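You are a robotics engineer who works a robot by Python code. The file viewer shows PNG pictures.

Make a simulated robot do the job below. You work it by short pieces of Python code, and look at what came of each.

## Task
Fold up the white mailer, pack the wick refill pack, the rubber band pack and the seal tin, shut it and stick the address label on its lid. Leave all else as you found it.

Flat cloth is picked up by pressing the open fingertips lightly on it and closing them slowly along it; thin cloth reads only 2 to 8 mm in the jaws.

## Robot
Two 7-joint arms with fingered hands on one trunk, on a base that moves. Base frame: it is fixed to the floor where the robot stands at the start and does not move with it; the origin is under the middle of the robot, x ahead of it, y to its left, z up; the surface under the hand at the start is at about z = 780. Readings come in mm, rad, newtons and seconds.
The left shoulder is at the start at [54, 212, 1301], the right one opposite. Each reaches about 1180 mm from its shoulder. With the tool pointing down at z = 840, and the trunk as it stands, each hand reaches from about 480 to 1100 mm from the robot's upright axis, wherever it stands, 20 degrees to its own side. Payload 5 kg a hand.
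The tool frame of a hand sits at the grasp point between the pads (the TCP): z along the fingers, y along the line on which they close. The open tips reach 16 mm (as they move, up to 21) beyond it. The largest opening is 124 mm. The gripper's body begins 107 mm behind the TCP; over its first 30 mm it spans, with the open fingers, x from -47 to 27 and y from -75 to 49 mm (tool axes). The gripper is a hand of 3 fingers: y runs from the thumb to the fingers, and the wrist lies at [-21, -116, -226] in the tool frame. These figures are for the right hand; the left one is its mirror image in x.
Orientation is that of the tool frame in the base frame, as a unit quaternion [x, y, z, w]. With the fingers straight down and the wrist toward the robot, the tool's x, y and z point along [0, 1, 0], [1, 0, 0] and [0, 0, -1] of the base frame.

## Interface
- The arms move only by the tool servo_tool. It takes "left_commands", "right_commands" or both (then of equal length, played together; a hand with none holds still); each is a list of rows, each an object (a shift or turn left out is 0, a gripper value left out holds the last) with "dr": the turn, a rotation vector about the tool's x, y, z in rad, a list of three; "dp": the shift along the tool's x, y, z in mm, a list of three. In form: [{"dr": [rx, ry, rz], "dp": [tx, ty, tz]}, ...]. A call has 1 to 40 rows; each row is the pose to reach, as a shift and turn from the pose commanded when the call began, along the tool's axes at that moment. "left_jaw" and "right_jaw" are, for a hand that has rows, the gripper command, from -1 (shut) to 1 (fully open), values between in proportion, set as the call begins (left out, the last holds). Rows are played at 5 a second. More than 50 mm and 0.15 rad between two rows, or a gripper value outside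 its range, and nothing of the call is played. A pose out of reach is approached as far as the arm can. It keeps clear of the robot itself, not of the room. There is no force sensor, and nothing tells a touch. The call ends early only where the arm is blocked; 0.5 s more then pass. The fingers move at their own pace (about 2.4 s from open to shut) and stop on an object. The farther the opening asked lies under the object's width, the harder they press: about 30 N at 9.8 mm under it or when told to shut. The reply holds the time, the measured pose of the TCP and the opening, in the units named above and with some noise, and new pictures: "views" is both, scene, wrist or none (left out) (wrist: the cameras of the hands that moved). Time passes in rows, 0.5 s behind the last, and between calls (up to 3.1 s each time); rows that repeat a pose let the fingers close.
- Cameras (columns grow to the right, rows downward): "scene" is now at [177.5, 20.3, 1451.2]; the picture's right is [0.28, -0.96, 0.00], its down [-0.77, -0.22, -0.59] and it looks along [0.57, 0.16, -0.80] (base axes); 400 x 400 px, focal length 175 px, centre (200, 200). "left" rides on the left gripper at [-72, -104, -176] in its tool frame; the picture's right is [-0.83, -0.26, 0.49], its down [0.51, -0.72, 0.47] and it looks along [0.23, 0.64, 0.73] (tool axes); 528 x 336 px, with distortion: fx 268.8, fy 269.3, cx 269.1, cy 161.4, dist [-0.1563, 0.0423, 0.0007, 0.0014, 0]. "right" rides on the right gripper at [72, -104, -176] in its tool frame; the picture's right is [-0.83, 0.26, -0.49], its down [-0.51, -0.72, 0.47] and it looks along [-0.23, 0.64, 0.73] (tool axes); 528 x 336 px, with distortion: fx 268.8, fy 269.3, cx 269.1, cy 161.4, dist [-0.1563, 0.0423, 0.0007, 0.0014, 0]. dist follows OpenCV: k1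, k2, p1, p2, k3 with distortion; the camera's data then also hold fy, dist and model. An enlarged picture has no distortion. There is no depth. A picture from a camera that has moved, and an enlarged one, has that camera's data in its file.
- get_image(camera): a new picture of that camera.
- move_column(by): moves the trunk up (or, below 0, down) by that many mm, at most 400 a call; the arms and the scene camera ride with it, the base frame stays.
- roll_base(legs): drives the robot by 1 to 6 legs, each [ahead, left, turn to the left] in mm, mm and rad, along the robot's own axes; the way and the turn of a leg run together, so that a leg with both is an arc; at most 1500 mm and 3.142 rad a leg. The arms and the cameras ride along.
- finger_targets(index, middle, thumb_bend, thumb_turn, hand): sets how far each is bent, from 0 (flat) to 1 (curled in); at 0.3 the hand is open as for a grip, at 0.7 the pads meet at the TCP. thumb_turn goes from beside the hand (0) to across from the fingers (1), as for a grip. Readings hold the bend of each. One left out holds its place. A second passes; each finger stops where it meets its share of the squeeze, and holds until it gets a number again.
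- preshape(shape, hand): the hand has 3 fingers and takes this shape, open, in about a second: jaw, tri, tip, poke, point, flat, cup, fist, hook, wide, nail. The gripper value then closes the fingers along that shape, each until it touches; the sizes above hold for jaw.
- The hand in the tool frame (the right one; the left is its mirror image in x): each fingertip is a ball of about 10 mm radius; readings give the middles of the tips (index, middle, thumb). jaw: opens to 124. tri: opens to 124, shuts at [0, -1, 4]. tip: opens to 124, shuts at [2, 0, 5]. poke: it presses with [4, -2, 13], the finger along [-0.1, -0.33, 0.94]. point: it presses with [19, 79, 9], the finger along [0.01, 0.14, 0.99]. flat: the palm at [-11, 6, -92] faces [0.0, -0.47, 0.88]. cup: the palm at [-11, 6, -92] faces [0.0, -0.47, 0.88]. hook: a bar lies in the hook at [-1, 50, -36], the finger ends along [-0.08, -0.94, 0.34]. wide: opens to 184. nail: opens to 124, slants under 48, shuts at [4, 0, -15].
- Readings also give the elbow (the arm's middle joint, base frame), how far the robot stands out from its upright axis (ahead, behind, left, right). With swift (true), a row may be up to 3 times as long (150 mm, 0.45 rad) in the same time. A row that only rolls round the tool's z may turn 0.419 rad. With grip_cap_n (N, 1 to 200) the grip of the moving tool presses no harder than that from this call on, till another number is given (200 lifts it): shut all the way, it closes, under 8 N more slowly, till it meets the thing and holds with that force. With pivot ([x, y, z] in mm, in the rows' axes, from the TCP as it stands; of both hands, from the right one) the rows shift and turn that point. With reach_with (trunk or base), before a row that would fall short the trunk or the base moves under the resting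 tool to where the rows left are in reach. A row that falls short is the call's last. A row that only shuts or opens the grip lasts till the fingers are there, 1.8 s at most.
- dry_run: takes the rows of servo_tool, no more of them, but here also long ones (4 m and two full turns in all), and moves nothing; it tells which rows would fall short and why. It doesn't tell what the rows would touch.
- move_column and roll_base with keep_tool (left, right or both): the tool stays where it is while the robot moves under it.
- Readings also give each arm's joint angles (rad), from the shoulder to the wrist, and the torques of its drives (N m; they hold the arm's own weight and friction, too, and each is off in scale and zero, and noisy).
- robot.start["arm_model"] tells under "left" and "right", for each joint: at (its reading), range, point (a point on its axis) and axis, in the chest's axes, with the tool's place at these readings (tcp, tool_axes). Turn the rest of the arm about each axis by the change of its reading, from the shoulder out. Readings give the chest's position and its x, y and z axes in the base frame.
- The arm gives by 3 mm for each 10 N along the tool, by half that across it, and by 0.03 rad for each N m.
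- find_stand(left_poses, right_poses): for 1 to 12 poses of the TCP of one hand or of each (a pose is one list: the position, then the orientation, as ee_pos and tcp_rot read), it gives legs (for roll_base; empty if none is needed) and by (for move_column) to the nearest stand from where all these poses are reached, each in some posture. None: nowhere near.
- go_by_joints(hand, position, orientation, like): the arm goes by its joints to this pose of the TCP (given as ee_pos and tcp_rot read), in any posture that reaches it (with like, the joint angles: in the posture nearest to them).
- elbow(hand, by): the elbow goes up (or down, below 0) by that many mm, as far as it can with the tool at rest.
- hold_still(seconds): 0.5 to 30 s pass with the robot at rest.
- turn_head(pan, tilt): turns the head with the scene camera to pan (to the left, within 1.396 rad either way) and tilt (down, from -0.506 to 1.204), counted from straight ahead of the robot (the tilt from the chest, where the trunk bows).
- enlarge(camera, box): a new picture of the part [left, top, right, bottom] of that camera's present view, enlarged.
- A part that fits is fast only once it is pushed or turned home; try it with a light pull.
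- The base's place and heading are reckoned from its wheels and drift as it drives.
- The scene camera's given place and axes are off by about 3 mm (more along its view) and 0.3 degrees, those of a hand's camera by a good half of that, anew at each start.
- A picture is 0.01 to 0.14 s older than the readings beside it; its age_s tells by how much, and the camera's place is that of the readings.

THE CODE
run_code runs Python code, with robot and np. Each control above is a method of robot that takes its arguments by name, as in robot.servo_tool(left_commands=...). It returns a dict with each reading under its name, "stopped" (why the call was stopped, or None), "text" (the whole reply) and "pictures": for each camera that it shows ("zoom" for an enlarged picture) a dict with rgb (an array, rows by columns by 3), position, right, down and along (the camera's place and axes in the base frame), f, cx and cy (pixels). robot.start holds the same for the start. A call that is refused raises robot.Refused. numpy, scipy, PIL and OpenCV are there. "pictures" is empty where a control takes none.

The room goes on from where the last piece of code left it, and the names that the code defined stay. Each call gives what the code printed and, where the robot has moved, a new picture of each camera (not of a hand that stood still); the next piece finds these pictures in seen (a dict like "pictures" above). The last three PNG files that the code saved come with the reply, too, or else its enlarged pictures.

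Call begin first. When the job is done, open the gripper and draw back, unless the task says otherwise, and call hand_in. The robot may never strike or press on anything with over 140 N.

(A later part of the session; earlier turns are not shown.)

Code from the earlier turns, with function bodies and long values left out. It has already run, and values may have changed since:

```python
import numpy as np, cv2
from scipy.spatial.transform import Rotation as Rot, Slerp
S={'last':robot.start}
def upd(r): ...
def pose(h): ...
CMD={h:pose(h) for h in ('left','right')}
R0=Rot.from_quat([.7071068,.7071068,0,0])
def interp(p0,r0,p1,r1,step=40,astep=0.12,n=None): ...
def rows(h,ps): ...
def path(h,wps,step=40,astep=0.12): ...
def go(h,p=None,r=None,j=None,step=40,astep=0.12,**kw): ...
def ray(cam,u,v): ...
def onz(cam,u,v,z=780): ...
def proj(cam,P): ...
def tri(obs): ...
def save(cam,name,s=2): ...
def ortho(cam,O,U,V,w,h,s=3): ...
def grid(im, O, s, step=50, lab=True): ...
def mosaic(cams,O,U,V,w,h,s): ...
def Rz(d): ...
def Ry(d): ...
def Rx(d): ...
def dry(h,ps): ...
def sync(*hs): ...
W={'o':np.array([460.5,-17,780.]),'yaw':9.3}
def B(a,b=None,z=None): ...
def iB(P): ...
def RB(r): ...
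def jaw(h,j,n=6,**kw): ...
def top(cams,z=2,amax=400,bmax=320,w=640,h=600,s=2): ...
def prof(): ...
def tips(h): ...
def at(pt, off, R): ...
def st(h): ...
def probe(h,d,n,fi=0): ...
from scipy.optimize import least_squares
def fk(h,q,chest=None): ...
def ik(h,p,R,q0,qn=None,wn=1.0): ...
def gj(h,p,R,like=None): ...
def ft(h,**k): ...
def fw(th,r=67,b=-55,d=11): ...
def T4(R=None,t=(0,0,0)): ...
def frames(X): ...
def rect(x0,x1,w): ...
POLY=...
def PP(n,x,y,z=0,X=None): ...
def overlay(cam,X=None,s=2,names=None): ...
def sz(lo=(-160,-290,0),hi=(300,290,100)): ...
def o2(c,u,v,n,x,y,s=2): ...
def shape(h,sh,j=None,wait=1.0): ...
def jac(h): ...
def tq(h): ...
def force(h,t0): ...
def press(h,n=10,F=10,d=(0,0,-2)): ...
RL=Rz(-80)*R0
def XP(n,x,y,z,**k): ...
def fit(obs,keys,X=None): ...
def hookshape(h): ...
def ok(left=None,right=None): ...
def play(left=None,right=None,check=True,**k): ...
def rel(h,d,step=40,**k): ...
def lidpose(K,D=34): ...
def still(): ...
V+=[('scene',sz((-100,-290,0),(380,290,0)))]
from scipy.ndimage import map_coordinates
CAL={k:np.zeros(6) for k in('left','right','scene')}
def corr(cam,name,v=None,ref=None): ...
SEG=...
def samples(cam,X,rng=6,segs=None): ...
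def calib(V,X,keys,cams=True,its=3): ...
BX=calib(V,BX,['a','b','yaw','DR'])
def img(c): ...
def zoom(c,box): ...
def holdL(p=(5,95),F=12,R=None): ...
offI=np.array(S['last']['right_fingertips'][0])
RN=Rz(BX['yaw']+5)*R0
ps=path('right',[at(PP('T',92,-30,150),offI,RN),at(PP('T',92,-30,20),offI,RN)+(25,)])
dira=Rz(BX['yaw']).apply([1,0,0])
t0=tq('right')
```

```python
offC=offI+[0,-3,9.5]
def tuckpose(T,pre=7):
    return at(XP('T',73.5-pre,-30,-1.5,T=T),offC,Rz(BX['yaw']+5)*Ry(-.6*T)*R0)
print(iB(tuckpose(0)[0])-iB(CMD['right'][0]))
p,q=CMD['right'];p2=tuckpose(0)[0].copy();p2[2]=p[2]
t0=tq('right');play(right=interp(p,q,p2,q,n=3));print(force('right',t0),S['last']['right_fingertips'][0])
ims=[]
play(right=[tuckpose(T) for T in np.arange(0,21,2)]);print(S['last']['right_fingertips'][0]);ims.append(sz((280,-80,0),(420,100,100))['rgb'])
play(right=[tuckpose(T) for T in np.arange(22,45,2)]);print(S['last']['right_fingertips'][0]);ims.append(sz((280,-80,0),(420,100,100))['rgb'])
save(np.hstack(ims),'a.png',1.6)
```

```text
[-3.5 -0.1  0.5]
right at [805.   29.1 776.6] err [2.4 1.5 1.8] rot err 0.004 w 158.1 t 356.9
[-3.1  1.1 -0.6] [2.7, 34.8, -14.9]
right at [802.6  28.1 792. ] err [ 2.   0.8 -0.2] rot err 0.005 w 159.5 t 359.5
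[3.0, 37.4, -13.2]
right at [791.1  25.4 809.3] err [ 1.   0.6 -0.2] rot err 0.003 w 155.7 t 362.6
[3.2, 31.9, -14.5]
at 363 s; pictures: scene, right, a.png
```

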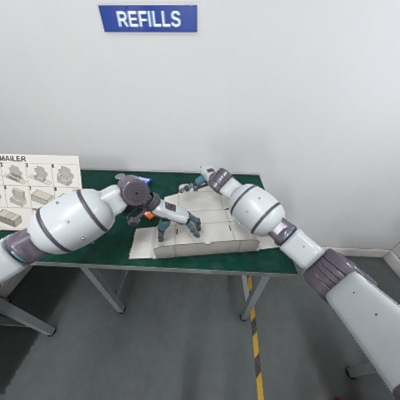

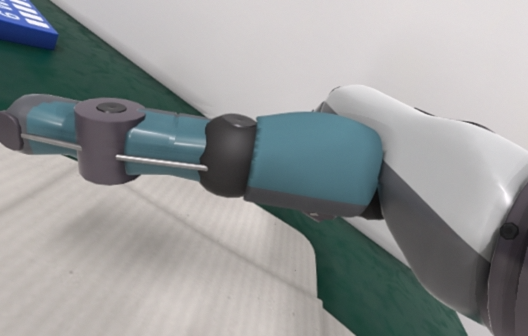

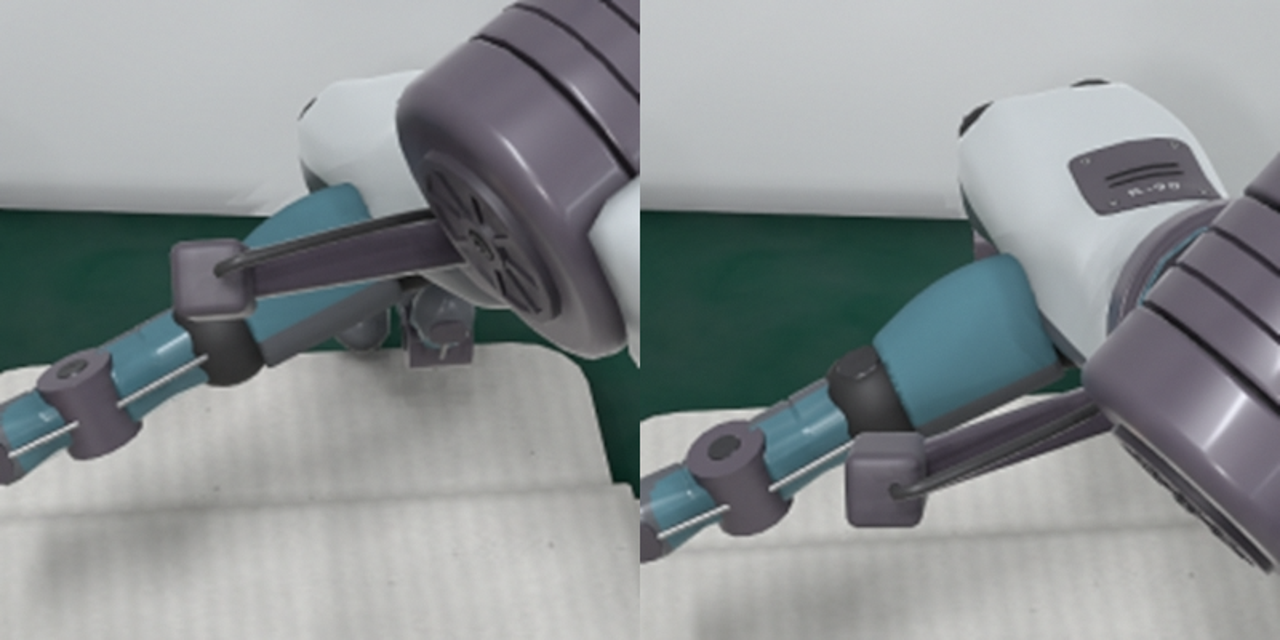

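```python
r=play(right=path('right',[at(PP('T',92,-30,60),offI,RN),at(PP('T',92,-30,15),offI,RN)+(15,)]))
c=sz((-100,-290,0),(380,290,0));BX=calib([('scene',c)],BX,['a','b','yaw'],cams=False)
def catch():
    go('right',*at(PP('T',88,-30,12),offI,RN),step=5,quiet=True)
    press('right',8,2.0,(0,0,-1.5))
    p,q=CMD['right'];p2=tuckpose(0)[0].copy();p2[2]=p[2]
    t0=tq('right');play(right=interp(p,q,p2,q,step=3));print(force('right',t0),S['last']['right_fingertips'][0])
def tuckpose(T,pre=9):
    pit=np.interp(T,[0,4,16,40,70],[0,0,14,14,0])
    return at(XP('T',73.5-pre,-30,-1.5,T=T),offC,Rz(BX['yaw']+5)*Ry(pit)*R0)
catch()
ims=[]
for T0,T1 in((0,20),(22,40),(42,60)):
    play(right=[tuckpose(T) for T in np.arange(T0,T1+1,2)]);print(S['last']['right_fingertips'][0]);ims.append(sz((280,-80,0),(420,100,100))['rgb'])
save(np.hstack(ims),'a.png',1.3)
```

```text
right at [825.   33.8 781.8] err [ 0.6  0.7 -0.5] rot err 0.003 w 155.7 t 366.6
{'a': 3.8, 'b': -9.7, 'yaw': 5.5} [63] rms 0.45
cmd [359.4 -11.3  -2.2] err [3.8 0.5 0.2] tipz [12.5 53.4 80.5] F [ 0.6  1.2 -2.5]
right at [798.2  24.3 778.3] err [3.3 1.2 0.5] rot err 0.006 w 161.3 t 370.7
[-11.2  -0.7  -0.6] [2.2, 38.2, -12.6]
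right at [795.   21.2 803.2] err [ 3.5 -1.  -1.4] rot err 0.008 w 161.9 t 373.3
[2.5, 40.5, -13.6]
right at [783.2  19.9 824.1] err [ 2.1  0.5 -0.2] rot err 0.005 w 155.5 t 376.0
[2.8, 32.9, -14.4]
right at [765.8  16.2 833.5] err [ 1.   1.1 -0.8] rot err 0.006 w 155.5 t 378.6
[2.8, 32.9, -14.4]
at 379 s; pictures: scene, right, left, a.png
```

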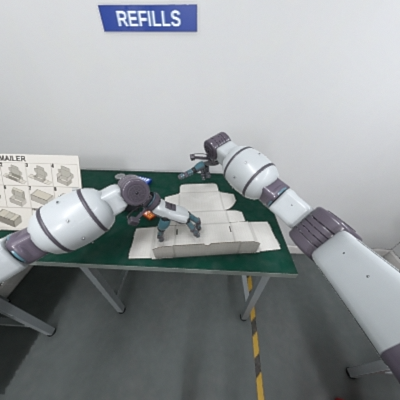

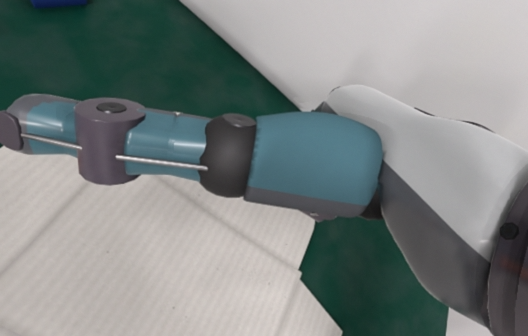

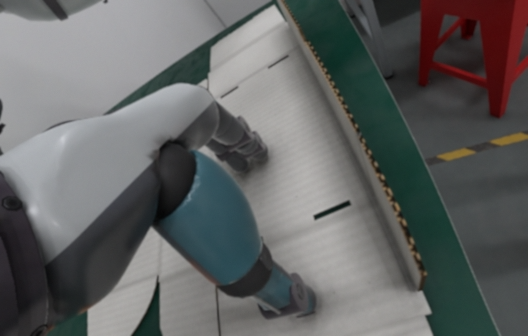

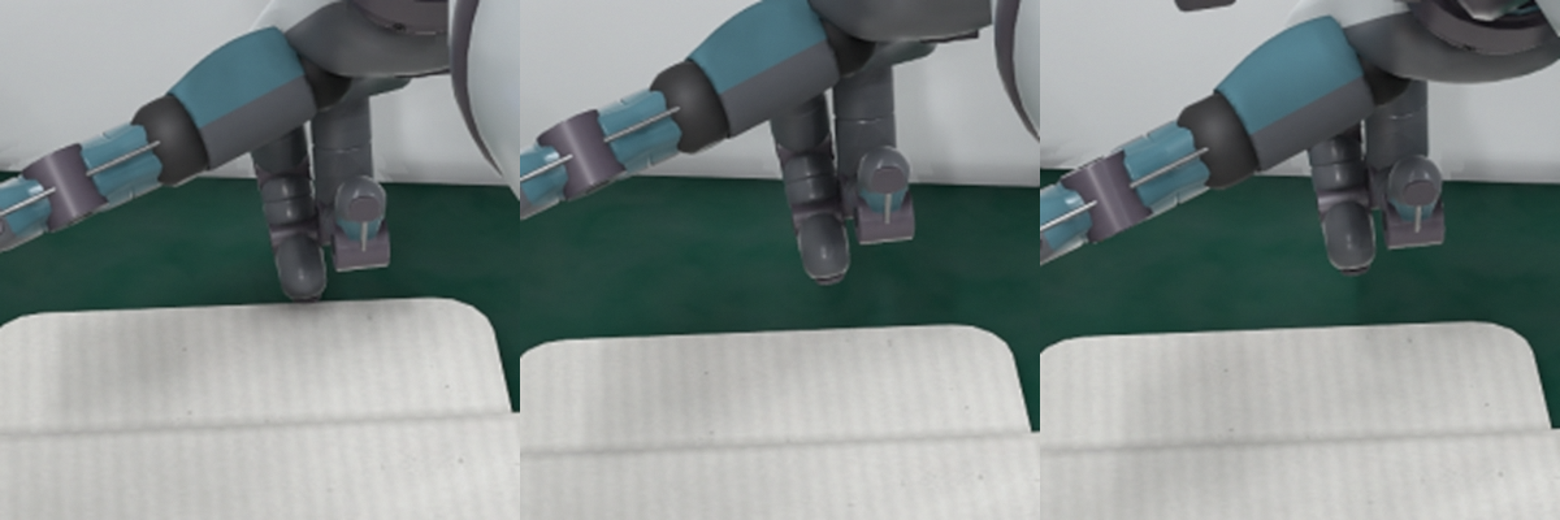

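```python
r=play(right=path('right',[(CMD['right'][0]+[0,0,120],None),(B(120,-400,220),RB(Rz(60)*R0))]))
def locate(keys=('a','b','yaw'),lo=(-100,-290,0),hi=(380,290,0),extra=()):
    global BX
    o=np.array([BX['a'],BX['b'],0]);c=sz(np.array(lo)+o,np.array(hi)+o);BX=calib([('raw',c)]+[('raw',e) for e in extra],BX,list(keys),cams=False);return c
CAL['raw']=np.zeros(6)
c=locate()
st('left')
t0=tq('left');rel('left',[0,-40,0],step=5);print(force('left',t0));st('left')
BX['b']-=36
c=locate();save(overlay(c),'a.png',1)
```

```text
right at [ 642.1 -392.6  998.2] err [ 0.8  1.6 -1.8] rot err 0.009 w 155.4 t 384.0
{'a': 5.2, 'b': -6.0, 'yaw': 4.2} [80] rms 0.24
left bend [0.3, 0.3, 0.38, 0.97] tips(tool) [[-9.3, 70.9, 4.7], [16.0, 71.4, 4.2], [-0.7, -66.7, 1.9]] 
  tips(work) [[8.7, 22.3, 13.1], [33.7, 26.3, 13.8], [-6.8, 159.3, 13.3]] q [1.412, 0.791, -0.998, 1.887, 1.435, -1.143, -0.517]
left at [455.   37.7 795.6] err [0.7 1.5 4.6] rot err 0.026 w 113.9 t 386.8
[-1.9 -6.9  0.6]
left bend [0.3, 0.29, 0.36, 0.97] tips(tool) [[-9.3, 70.9, 4.7], [15.6, 73.9, 5.6], [-1.0, -69.1, 1.0]] 
  tips(work) [[9.5, -15.1, 12.5], [34.5, -13.7, 11.9], [-7.4, 124.1, 13.0]] q [1.435, 0.731, -1.031, 1.883, 1.384, -1.138, -0.452]
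{'a': 5.1, 'b': -5.8, 'yaw': 4.1} [73] rms 0.26
at 387 s; pictures: scene, right, left, a.png
```

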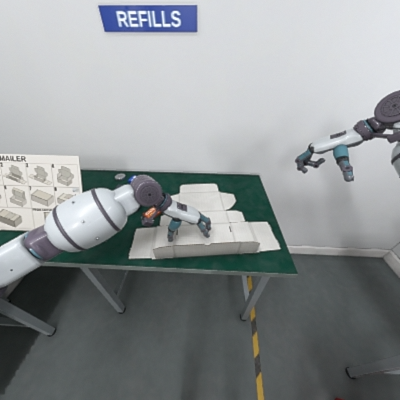

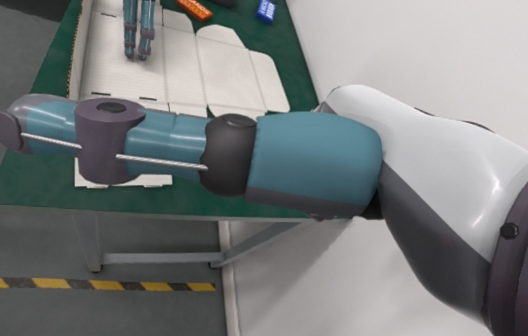

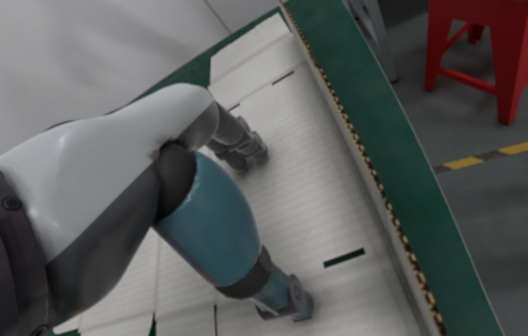

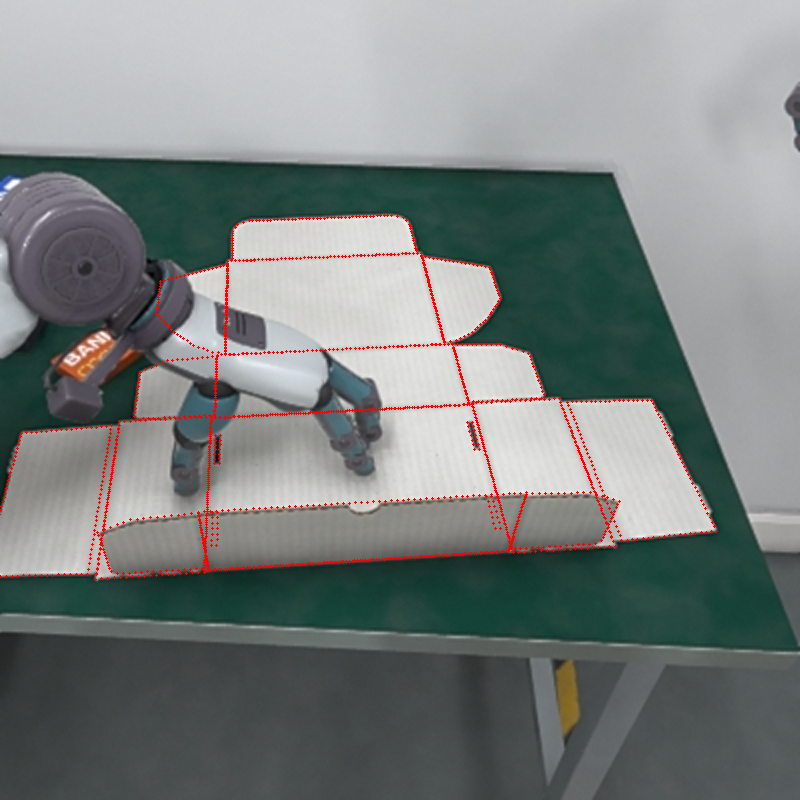

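```python
rel('left',[0,0,130])
shape('left','jaw',-.2)
Rg=Rz(BX['yaw'])*R0
g=PP('F',55,-28)
play(left=path('left',[at(g+[0,0,90],[0,0,0],Rg),at(g,[0,0,0],Rg)+(20,)]))
jaw('left',-1,8,grip_cap_n=20);st('left');print(S['last']['left_gripper_width'])
def carry(h,X1,n=30,lift=3):
    # move the hand rigidly with the box from BX to X1
    p0,r0=CMD[h];c0=B(BX['a'],BX['b'],0);ps=[]
    for k in np.linspace(0,1,n+1)[1:]:
        Rk=Rz((X1['yaw']-BX['yaw'])*k);c=B(BX['a']+(X1['a']-BX['a'])*k,BX['b']+(X1['b']-BX['b'])*k,0)
        ps.append((c+Rk.apply(p0-c0)+[0,0,lift*min(1,k*n/2,(1-k)*n/2)],Rk*r0))
    r=play(**{h:ps});BX.update(X1);return r
carry('left',dict(a=0,b=-70,yaw=-3),15)
c=locate();save(overlay(c),'a.png',1)
```

```text
left at [454.2  36.5 921.3] err [-0.1  0.3  0.3] rot err 0.003 w 119.9 t 390.3
left jaw [0.54, 0.54, 0.54, 1.0] [[-7.7, 34.0, 4.8], [14.5, 33.0, 4.7], [0.0, -35.9, 3.7]]
left at [382.2 -13.6 834.8] err [ 0.2  1.  -1.1] rot err 0.002 w 49.8 t 399.3
left bend [0.7, 0.71, 0.7, 1.0] tips(tool) [[-6.9, 6.8, 5.0], [16.6, 7.9, 4.3], [0.0, -10.9, 3.7]] 
  tips(work) [[-67.0, 10.7, 50.2], [-67.6, 34.2, 50.8], [-85.2, 16.3, 51.5]] q [1.606, 0.599, -1.353, 2.295, 0.538, -1.805, 1.539]
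0.0
left at [389.2 -67.6 835.3] err [ 0.1  1.1 -0.6] rot err 0.005 w 0.0 t 406.3
{'a': -2.3, 'b': -65.7, 'yaw': -0.6} [51] rms 0.18
at 406 s; pictures: scene, left, a.png
```

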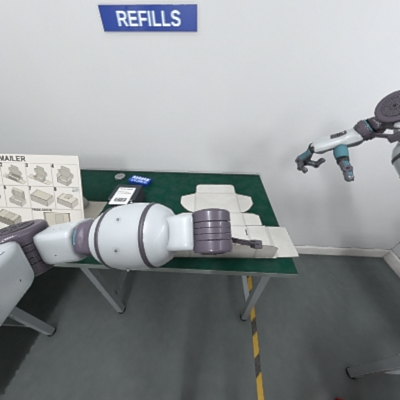

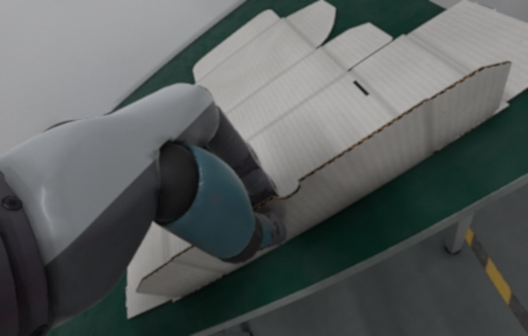

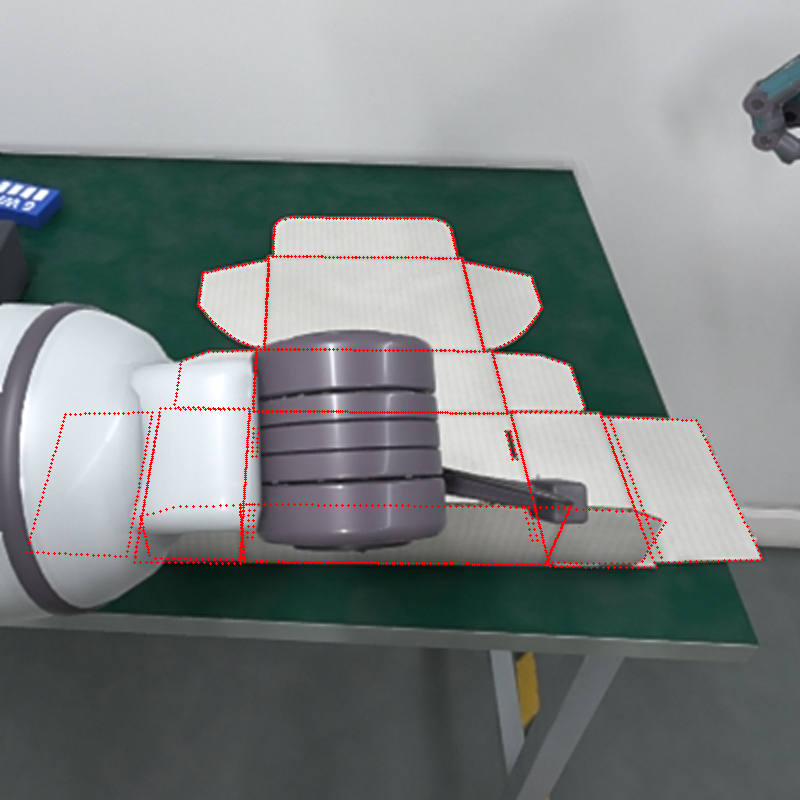

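```python
carry('left',dict(a=-12,b=-153,yaw=-21),25)
c=locate();save(overlay(c),'a.png',1)
print(PP('T',25,-100.5))
```

```text
left at [ 403.8 -128.8  836.3] err [-0.1  1.5  0.4] rot err 0.005 w 0.0 t 411.8
numpy/_core/fromnumeric.py:3860: RuntimeWarning: Mean of empty slice.
  return _methods._mean(a, axis=axis, dtype=dtype,
numpy/_core/_methods.py:144: RuntimeWarning: invalid value encountered in scalar divide
  ret = ret.dtype.type(ret / rcount)
{'a': -554.6, 'b': -2877.0, 'yaw': 153.4} [0] rms nan
[ -797.8 -2642.6     1. ]
at 412 s; pictures: scene, left, a.png
```

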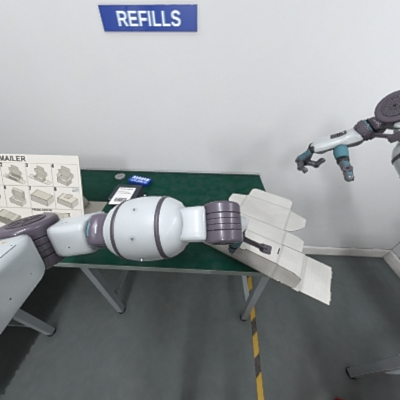

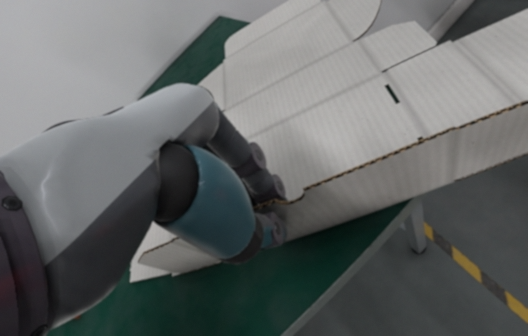

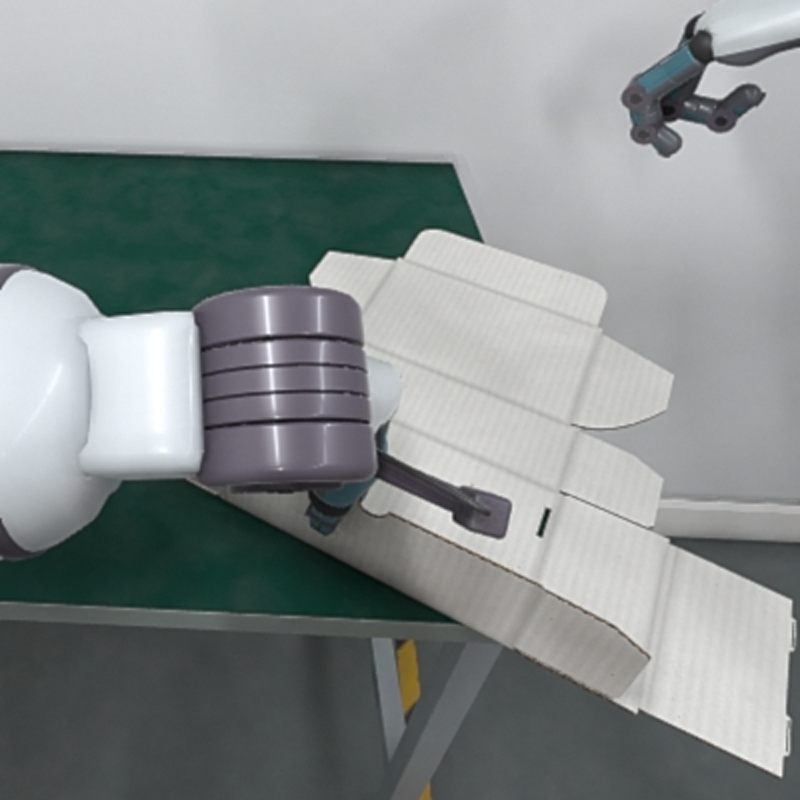

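```python
BX.update(a=-12,b=-153,yaw=-21)
BX=fit([o2(c,548,508,'base',54,-109),o2(c,540,536,'base',24,-109),o2(c,673,374,'DR',69,115),o2(c,329,251,'DL',69,-115),o2(c,792,600,'IR',76,68.5),o2(c,783,775,'IR',76,-68.5),o2(c,649,657,'FR',70,-61)],['a','b','yaw'])
cl=img('left')
save(overlay(c),'a.png',1);save(overlay(cl),'b.png',1)
print(PP('T',25,-100.5),[iB(onz(c,u/2,v/2,780)) for u,v in[(453,163),(481,240),(0,603),(460,625)]])
```

```text
{'a': -24.5, 'b': -163.0, 'yaw': -32.2} res [-0.1 -0.6 -0.8 -0.5  0.6 -0.5  0.2 -0.7 -0.1 -0.8 -0.6  0.1  0.9  1.7]
[ 194.8 -420.     1. ] [array([ 475.6, -343. ,    0. ]), array([ 313.9, -332.2,    0. ]), array([-118.3,  137.3,    0. ]), array([-134.3, -188.8,    0. ])]
at 412 s; pictures: a.png, b.png
```

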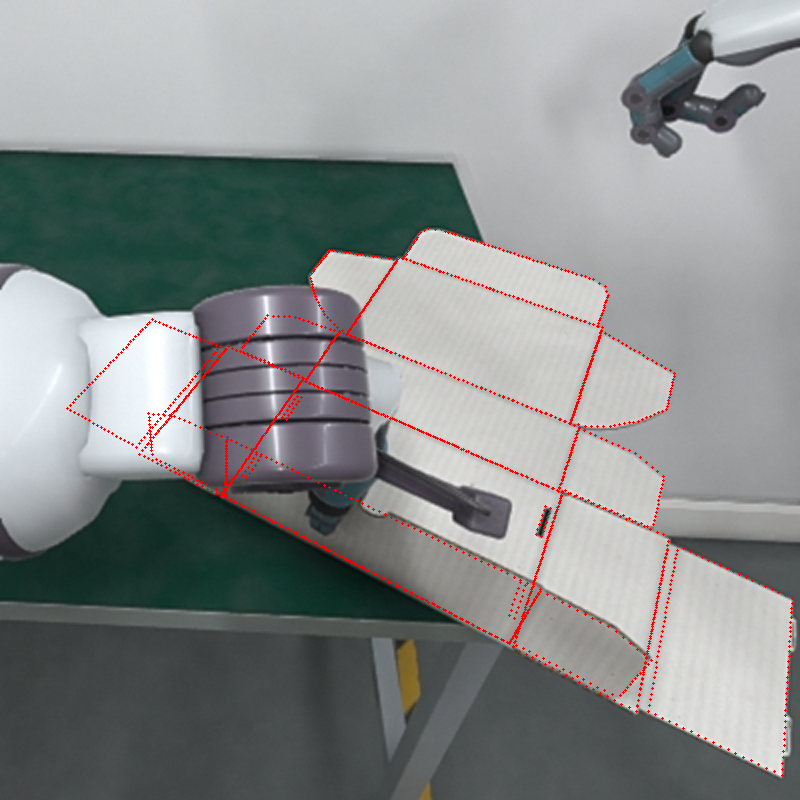

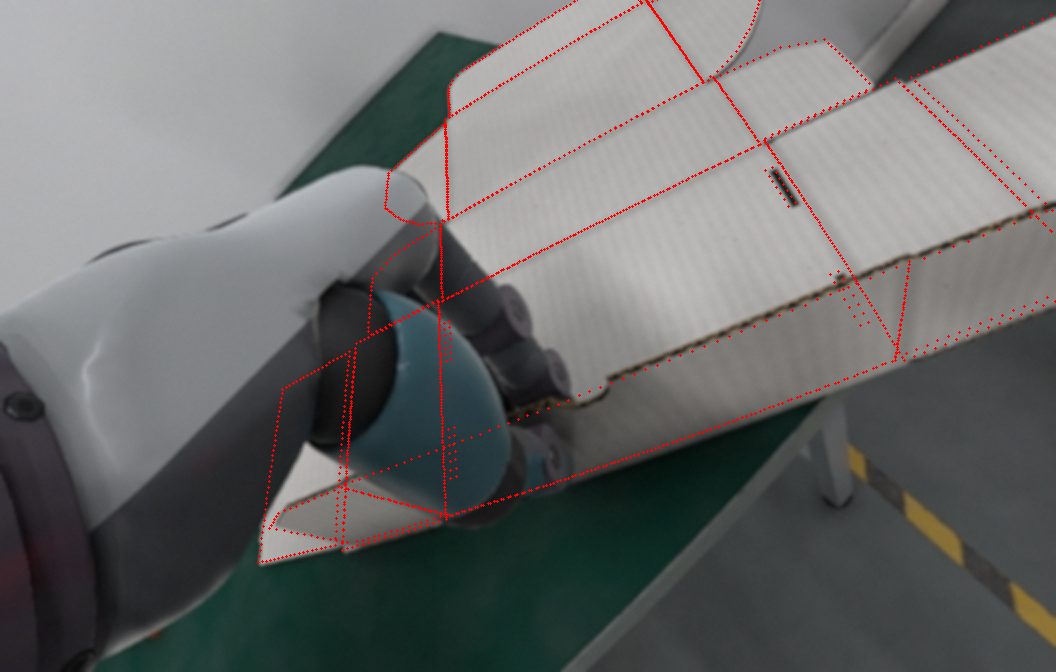

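```python
def chain(pts,r,name,n=4):
    out=[]
    for u,v in zip(pts[:-1],pts[1:]):
        for k in np.linspace(0,1,n): out.append((np.array(u,float)*(1-k)+np.array(v,float)*k,r,name))
    return out
IDX={'open':[(12,42,-100),(10,56,-42),(9,67,-11),(8,71,4)],'shut':[(12,42,-100),(10,25,-42),(8,16,-10),(8,9,5)],'poke':[(12,42,-100),(8,25,-42),(6,14,-10),(4.5,2,4)],'flat':[(12,42,-100),(14,90,-66),(15,108,-42),(16,117,-30)],'curl':[(12,42,-100),(10,35,-38),(9,0,-38),(8,-8,-60)],'nail':[(12,42,-100),(8,69,-48),(5,55,-19),(3,32,-14)],'point':[(12,42,-100),(16,66,-45),(19,79,-13),(20,84,-2)]}
MID={'open':[(-15,45,-105),(-15,81,-50),(-15,82,-13),(-15,71,4)],'shut':[(-15,45,-105),(-15,52,-42),(-15,26,-6),(-15,9,5)],'curl':[(-15,45,-105),(-14,47,-35),(-13,8,-36),(-13,-4,-57)],'flat':[(-15,45,-105),(-15,98,-68),(-15,122,-41),(-15,131,-24)]}
THB={'open':[(8,-33,-122),(4,-49,-62),(1,-64,-21),(0,-72,2)],'shut':[(8,-33,-122),(4,-33,-58),(1,-22,-17),(0,-11,4)],'nail':[(8,-33,-122),(5,-51,-63),(3,-56,-22),(2,-33,-16)],'poke':[(8,-33,-122),(5,-50,-60),(8,-21,-30),(9,-3,-48)],'point':[(8,-33,-122),(25,-30,-68),(26,15,-42),(24,40,-33)],'flat':[(8,-33,-122),(38,15,-95),(48,48,-72),(54,68,-58)]}
def hand(h,sh,j=None):
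    mix=lambda D:np.array(D['shut'])+(np.array(D['open'])-np.array(D['shut']))*(j+1)/2
    I,M,T={'jaw':lambda:(mix(IDX),mix(MID),mix(THB)),'hook':lambda:(IDX['flat'],MID['flat'],THB['nail']),'poke':lambda:(IDX['poke'],MID['curl'],THB['poke']),'point':lambda:(IDX['point'],MID['curl'],THB['point']),'flat':lambda:(IDX['flat'],MID['flat'],THB['flat']),'tip':lambda:(mix(IDX)-[[0,0,0],[4,0,0],[6,0,0],[8,0,0]],MID['curl'],mix(THB))}[sh]()
    P=chain([(-21,-116,-226),(-18,-100,-205)],50,'wrist',2)+chain([(-12,-72,-170),(-12,-62,-160)],33,'ring',2)+chain([(0,-45,-140),(8,30,-108)],20,'palm')+chain([(-18,-45,-140),(-17,30,-108)],20,'palm')+[(np.array([72,-108,-185.]),24,'cam')]+chain([(15,-75,-165),(72,-108,-185)],10,'cam')
    P+=chain(T[:2],19,'thumbbase')+chain(T[1:3],12,'thumb')+chain(T[2:],10.5,'thumbtip')+chain(I[:3],12,'index')+chain(I[2:],10.5,'indextip')+chain(M[:3],12,'middle')+chain(M[2:],10.5,'middletip')
    m=np.array([-1,1,1]) if h=='left' else 1
    return np.array([p[0]*m for p in P]),np.array([p[1] for p in P]),np.array([p[2] for p in P])
def placed(H,ps):
    p,R=ps;Q=p+R.apply(H[0]);return Rz(W['yaw']).inv().apply(Q-W['o']),H[1],H[2]
def pdist(Q,n,F):
    L=(Q-F[n][:3,3])@F[n][:3,:3];pl=POLY[n].astype(np.float32).reshape(-1,1,2)
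    d2=np.array([max(0,-cv2.pointPolygonTest(pl,(float(x),float(y)),True)) for x,y,_ in L]);return np.hypot(d2,L[:,2])-1
def clear(H,ps,X,other=None,th=12):
    Q,r,N=placed(H,ps);F=frames(X);out={}
    def add(d,n):
        for nm in set(N[d<th]): out[(str(nm),n)]=round(float(d[N==nm].min()))
    for n in POLY: add(pdist(Q,n,F)-r,n)
    on=(Q[:,0]+r>-125+.05*Q[:,1])&(Q[:,1]+r>-315-.055*Q[:,0]);add(np.where(on,Q[:,2]-r,99),'table')
    if other is not None: add((np.linalg.norm(Q[:,None]-other[0][None],axis=2)-other[1][None]).min(1)-r-15,'otherhand-15')
    return ' '.join('%s/%s:%d'%(a,b,v) for (a,b),v in sorted(out.items(),key=lambda x:x[1]))
def LB(x,y,z): return PP('base',x,y,z-1)
def RX(r): return Rz(BX['yaw'])*r
HL=hand('left','jaw',1);HR=hand('right','hook')
RLh=RX(Ry(-12)*Rz(-85)*R0);hold=at(LB(-20,70,14),[0,0,4],RLh)
def lidX(K): return {**BX,'K':K,'L':min(.68*K,21),'T':min(.07*K,2)}
def lidp(K,dy=0,dz=0):
    X=lidX(K);roll=np.clip(K+X['L']-15,0,75)
    return at(PP('T',25,-100.5+13+dy,-11.5+dz,X),np.array([2.5,-33,-16.5]),RX(Ry(-roll)*Rz(90)*Ry(-20)*R0))
for K in (0,20,40,60,80,95):
    print(K,'R:',clear(HR,lidp(K),lidX(K),placed(HL,hold)),'| L:',clear(HL,hold,lidX(K)),ik('right',*lidp(K),S['last']['right_joint angles'],wn=.1)[1:])
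print(ik('left',*hold,S['last']['left_joint angles'],wn=.1))
```

```text
0 R: thumbtip/T:0 thumb/T:1 | L: indextip/base:1 thumbtip/SL:2 indextip/table:3 thumbtip/table:4 middletip/base:6 middletip/table:8 (np.float64(4.568063139231149e-05), np.float64(0.7869512662363678))
20 R: thumb/T:1 thumbtip/T:1 | L: indextip/base:1 thumbtip/SL:2 indextip/table:3 thumbtip/table:4 middletip/base:6 middletip/table:8 (np.float64(3.7139132809945236e-05), np.float64(0.9472354604844102))
40 R: thumb/T:1 thumbtip/T:1 | L: indextip/base:1 thumbtip/SL:2 indextip/table:3 thumbtip/table:4 middletip/base:6 middletip/table:8 (np.float64(6.930847888406502e-05), np.float64(0.5757912574140913))
60 R: thumb/T:1 thumbtip/T:1 | L: indextip/base:1 thumbtip/SL:2 indextip/table:3 thumbtip/table:4 middletip/base:6 middletip/table:8 (np.float64(9.031152829957939e-05), np.float64(0.27924655941602694))
80 R: thumb/T:1 thumbtip/T:1 thumbbase/T:10 | L: indextip/base:1 thumbtip/SL:2 indextip/table:3 thumbtip/table:4 middletip/base:6 middletip/table:8 (np.float64(0.00010407819942620041), np.float64(0.05581153586910714))
95 R: thumb/T:1 thumbtip/T:1 thumbbase/T:7 | L: indextip/base:1 thumbtip/SL:2 indextip/table:3 thumbtip/table:4 middletip/base:6 middletip/table:8 (np.float64(33.65648524632248), np.float64(0.010000000000000231))
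(array([ 1.5,  0.4, -1.1,  1.7,  1.5, -1.3, -1. ]), np.float64(0.00014579440425779885), np.float64(0.7137010655493115))
at 412 s; pictures: none, as the robot has not moved
```

```python
def lidp(K,dy=0,dz=0):
    X=lidX(K);roll=np.clip(K+X['L']-15,0,62)
    return at(PP('T',25,-100.5+11+dy,-11.5+dz,X),np.array([2.5,-33,-16.5]),RX(Ry(-roll)*Rz(90)*Ry(-22)*R0))
for K in (60,80,95):
    print(K,'R:',clear(HR,lidp(K),lidX(K),placed(HL,hold)),ik('right',*lidp(K),S['last']['right_joint angles'],wn=.1))
jaw('left',-.3,8,grip_cap_n=200);rel('left',[0,0,100]);jaw('left',1,10)
def calib(V,X,keys,cams=False,its=3,segs=None):
    X=dict(X);v00=np.array([X[k] for k in keys])
    for it in range(its):
        SM=[samples(c,X,7 if it==0 else 4,segs) for n,c in V]
        if sum(map(len,SM))<12: print('too few edge samples');X.update(zip(keys,map(float,v00)));return X
        def f(v):
            X.update(zip(keys,map(float,v)));F=frames(X);res=[]
            for (n,c),sm in zip(V,SM):
                if not sm:continue
                q=proj(c,[B((F[p]@np.r_[l,.8,1])[:3]) for p,l,_,_ in sm])
                res+=[(q[i]-s[2])@s[3]/0.7 for i,s in enumerate(sm)]
            return np.r_[res,(v-v00)/8]
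        s=least_squares(f,[X[k] for k in keys],loss='soft_l1');r_=f(s.x)
    print({k:round(X[k],1) for k in keys},[len(x) for x in SM],'rms',np.sqrt(np.mean(r_**2)).round(2));return X
play(left=path('left',[(hold[0]+[0,0,150],hold[1])]))
offT=hookshape('right')
c=locate();save(overlay(c),'a.png',1)
```

```text
60 R: thumbtip/T:1 thumb/T:3 (array([ 0.8,  0.9, -0. ,  2.2,  1. , -0.8, -1.1]), np.float64(8.76364427716988e-05), np.float64(0.3012171526795049))
80 R: thumbtip/T:1 thumb/T:3 thumbbase/T:9 (array([ 0.7,  0.8,  0.1,  2.4,  0.9, -1. , -1. ]), np.float64(9.502767344383357e-05), np.float64(0.09324187259342587))
95 R: thumbtip/T:1 thumb/T:4 thumbbase/T:6 middletip/T:10 (array([ 0.7,  0.4,  0.2,  2.5,  0.9, -1.3, -1.2]), np.float64(21.278289752547202), np.float64(0.010000000000000231))
left at [ 403.7 -130.3  934.6] err [-0.2  0.  -1.3] rot err 0.005 w 45.0 t 416.2
left at [ 469.  -111.6  948.1] err [ 0.5 -0.5  0.2] rot err 0.010 w 122.5 t 422.7
right nail [0.67, 0.93, 0.48, 1.0] [[3.2, 30.8, -15.1], [-13.5, -4.3, -57.3], [2.6, -31.7, -15.8]]
[[16.6, 119.2, -29.7], [-15.3, 129.7, -23.1], [3.2, -33.5, -15.9]]
{'a': -25.7, 'b': -162.9, 'yaw': -32.1} [34] rms 0.23
at 433 s; pictures: scene, right, left, a.png
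```

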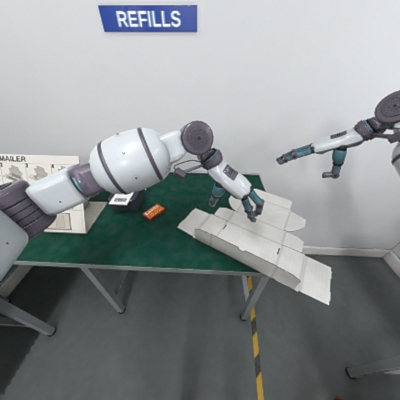

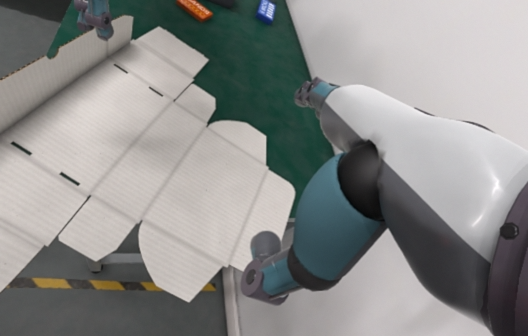

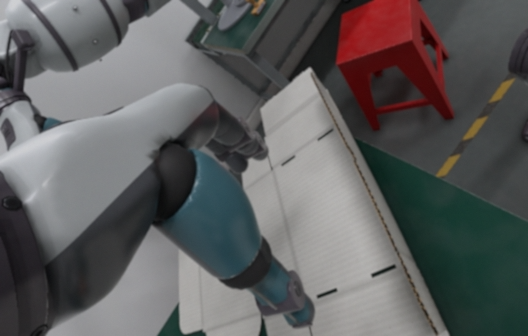

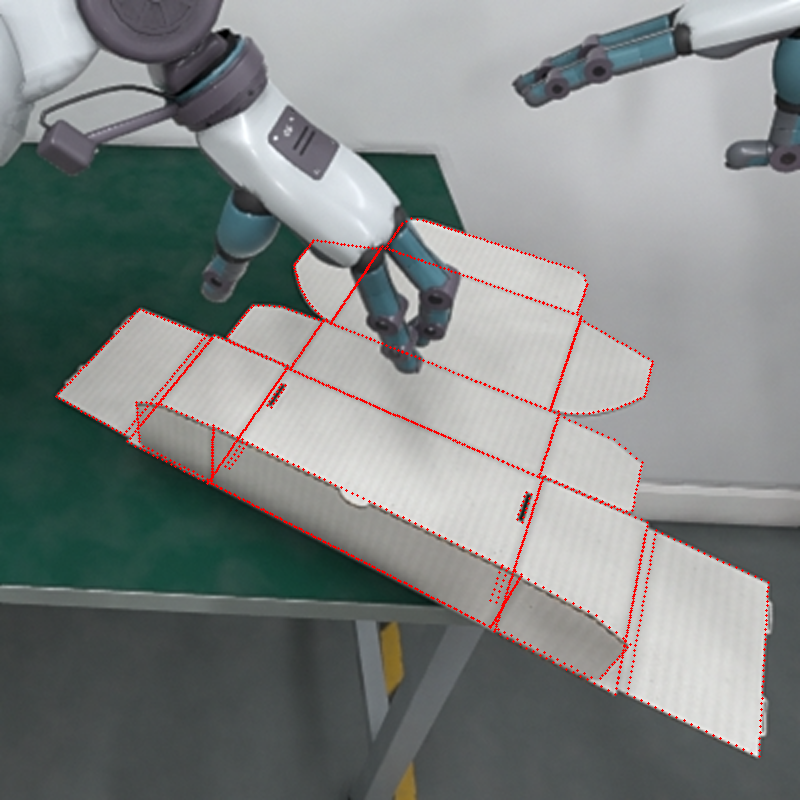

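```python
hold=at(LB(-20,70,18),[0,0,4],RLh)
play(left=path('left',[hold+(25,)]));press('left',8,12)
play(right=path('right',[lidp(0,-45,120),lidp(0,-45,-8),lidp(0,0,-8)+(12,)]));st('right')
a=img('right')
play(right=[lidp(K) for K in np.arange(0,41,2)]);st('right')
save(overlay(img('right'),lidX(40)),'a.png',1);save(overlay(sz((-150,-450,0),(250,50,250)),lidX(40)),'b.png',1)
```

```text
left at [ 466.7 -111.6  799.8] err [-0.5 -0.4 -2.1] rot err 0.006 w 122.5 t 435.2
cmd [ -6.1 -92.5  19.9] err [-1.  -0.  -1.2] tipz [15.4 17.7 15.2] F [-0.2 -0.   0.1]
cmd [ -6.1 -92.5  17.9] err [-1.3 -0.1 -0.7] tipz [13.9 16.2 13.7] F [-0.3 -0.2 -0.4]
cmd [ -6.1 -92.5  15.9] err [-0.7 -1.3  0.7] tipz [13.3 15.6 13.1] F [-0.3  0.2 -1.7]
cmd [ -6.1 -92.5  13.9] err [-0.8  0.2  2.7] tipz [13.3 15.6 13.2] F [-0.4  0.  -5. ]
cmd [ -6.1 -92.5  11.9] err [-1.3  1.   2.2] tipz [10.2 13.1 10.9] F [-0.8  0.2 -7.2]
cmd [ -6.1 -92.5   9.9] err [-1.3  0.7  4. ] tipz [10.  14.1 10.7] F [ -1.6   0.8 -11.5]
cmd [ -6.1 -92.5   7.9] err [-1.3  0.5  6.3] tipz [10.7 13.7  9.9] F [ -2.3   0.9 -15.6]
right at [ 739.1 -357.   758.2] err [ 0.6  1.3 -0.4] rot err 0.003 w 137.6 t 443.0
right bend [0.0, 0.0, 0.36, 1.0] tips(tool) [[16.6, 119.2, -29.7], [-15.2, 131.2, -24.3], [3.2, -33.5, -15.9]] 
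  tips(work) [[261.0, -286.1, 50.6], [294.9, -291.8, 50.1], [200.2, -408.8, -19.7]] q [1.272, 0.681, -0.377, 1.014, 1.71, -1.215, -1.257]
right at [ 651.6 -320.6  973. ] err [ 0.6  1.  -1.7] rot err 0.001 w 137.6 t 447.8
right bend [0.0, 0.0, 0.36, 1.0] tips(tool) [[16.6, 119.2, -29.7], [-15.2, 131.2, -24.3], [3.2, -33.5, -15.9]] 
  tips(work) [[141.0, -211.0, 231.1], [167.0, -211.8, 253.6], [119.1, -358.3, 192.2]] q [0.976, 0.99, -0.243, 1.925, 1.325, -0.771, -1.068]
at 448 s; pictures: scene, right, left, a.png, b.png
```

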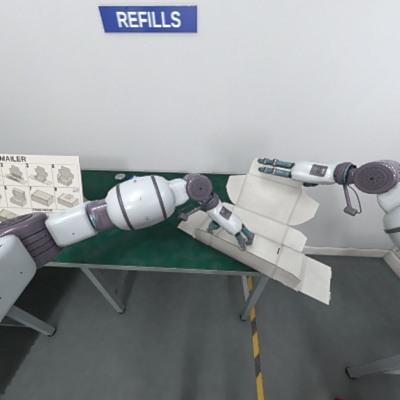

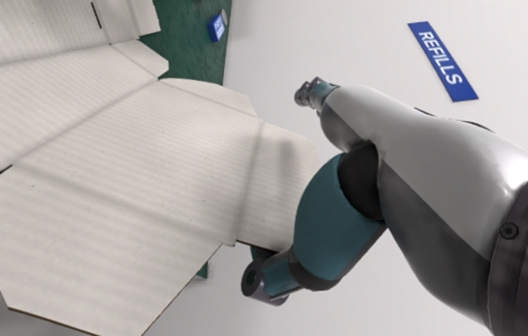

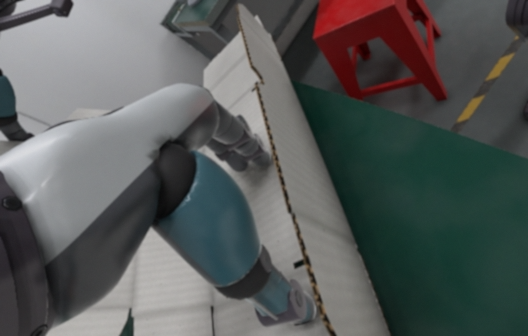

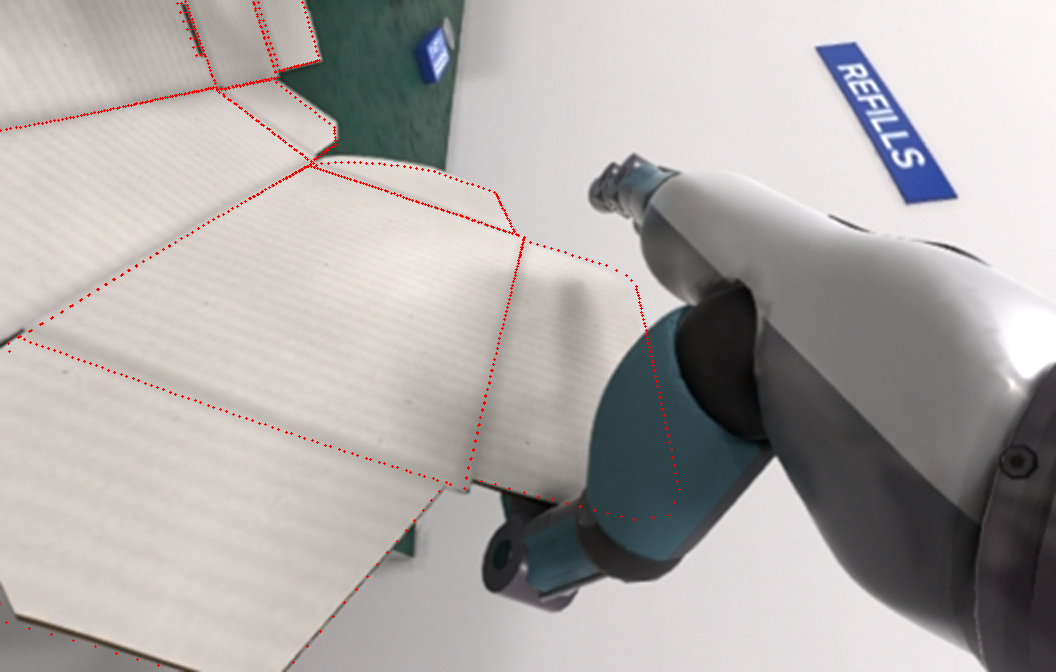

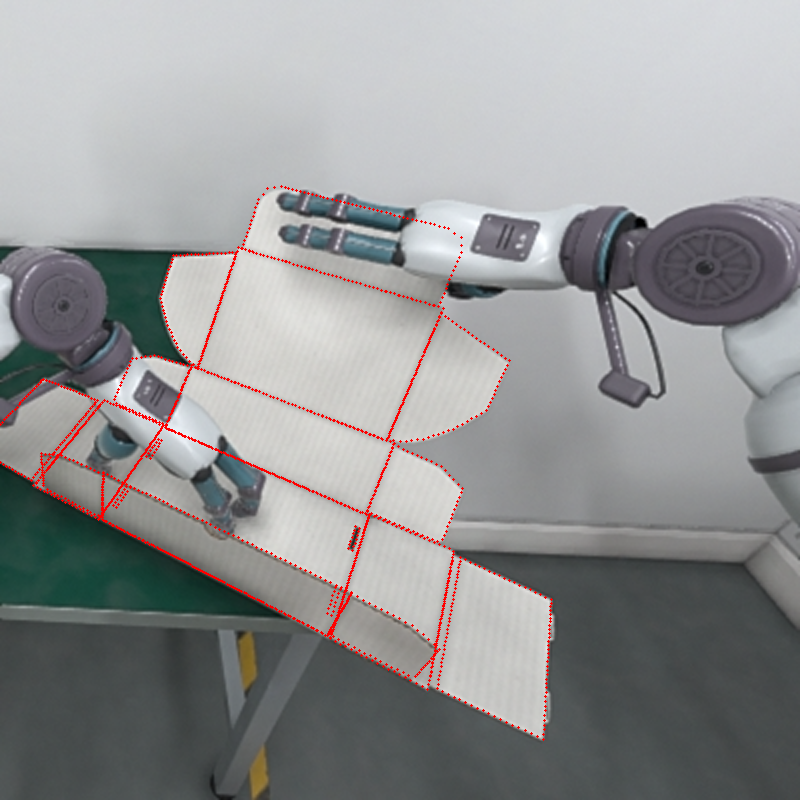

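```python
for Km in (90,88,86,84,82,80):
    ps=[lidp(K) for K in np.arange(42,Km+1,2)]
    if ok(right=ps):break
print(Km);play(right=ps)
save(overlay(sz((-150,-450,0),(250,50,300)),lidX(Km)),'a.png',1)
def lidp2(K,L,dy=0,dz=0):
    X={**BX,'K':K,'L':L};roll=np.clip(K+L-15,0,62)
    return at(PP('T',25,-100.5+11+dy,-11.5+dz,X),np.array([2.5,-33,-16.5]),RX(Ry(-roll)*Rz(90)*Ry(-22)*R0))
play(right=[lidp2(Km-(Km-46)*k,21*(1-k)) for k in np.linspace(0,1,20)[1:]])
save(overlay(img('right'),{**BX,'K':50}),'b.png',1);save(overlay(sz((-150,-450,0),(250,50,300)),{**BX,'K':50}),'c.png',1)
```

```text
90
right at [ 466.3 -242.5 1021.1] err [ 2.3  0.5 -1.6] rot err 0.005 w 137.6 t 456.0
Traceback (most recent call last):
  File "code53", line 5, in <module>
    save(overlay(sz((-150,-450,0),(250,50,300)),lidX(Km)),'a.png',1)
                 ~~^^^^^^^^^^^^^^^^^^^^^^^^^^^^
  File "code26", line 44, in sz
    return zoom('scene',[m[0]-w,m[1]-w,m[0]+w,m[1]+w])
  File "code42", line 2, in zoom
    def zoom(c,box): return corr(robot.enlarge(camera=c,box=[int(x) for x in box])['pictures']['zoom'],c)
                                 ~~~~~~~~~~~~~^^^^^^^^^^^^^^^^^^^^^^^^^^^^^^^^^^^^
Refused: 415 is not a number from 0 to 400
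at 456 s; pictures: scene, right
```

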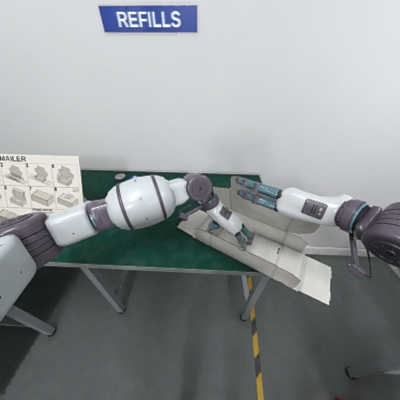

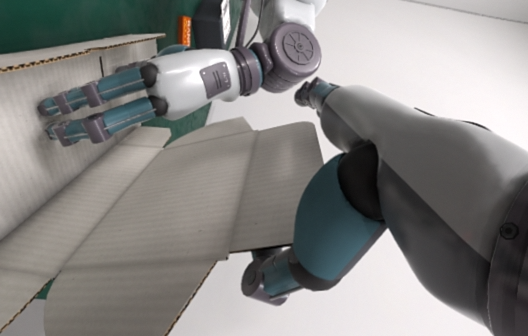

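```python
def sz(lo=(-160,-290,0),hi=(300,290,100)):
    c=img('scene');P=proj(c,[B(a,b,z) for a in(lo[0],hi[0]) for b in(lo[1],hi[1]) for z in(lo[2],hi[2])]);m=(P.min(0)+P.max(0))/2;w=min((P.max(0)-P.min(0)).max()/2,199)
    m=np.clip(m,w,400-w)
    return zoom('scene',[m[0]-w,m[1]-w,m[0]+w,m[1]+w])
save(overlay(img('right'),lidX(Km)),'a.png',1)
def lidp2(K,L,dy=0,dz=0):
    X={**BX,'K':K,'L':L};roll=np.clip(K+L-15,0,62)
    return at(PP('T',25,-100.5+11+dy,-11.5+dz,X),np.array([2.5,-33,-16.5]),RX(Ry(-roll)*Rz(90)*Ry(-22)*R0))
play(right=[lidp2(Km-(Km-46)*k,21*(1-k)) for k in np.linspace(0,1,20)[1:]])
cr=img('right');cs=sz((-100,-400,0),(200,0,250))
save(overlay(cr,{**BX,'K':54}),'b.png',1);save(overlay(cs,{**BX,'K':54}),'c.png',1)
```

```text
right at [ 679.1 -331.5  948.6] err [ 1.8  1.1 -1.6] rot err 0.003 w 137.5 t 462.9
at 463 s; pictures: scene, right, a.png, b.png, c.png
```

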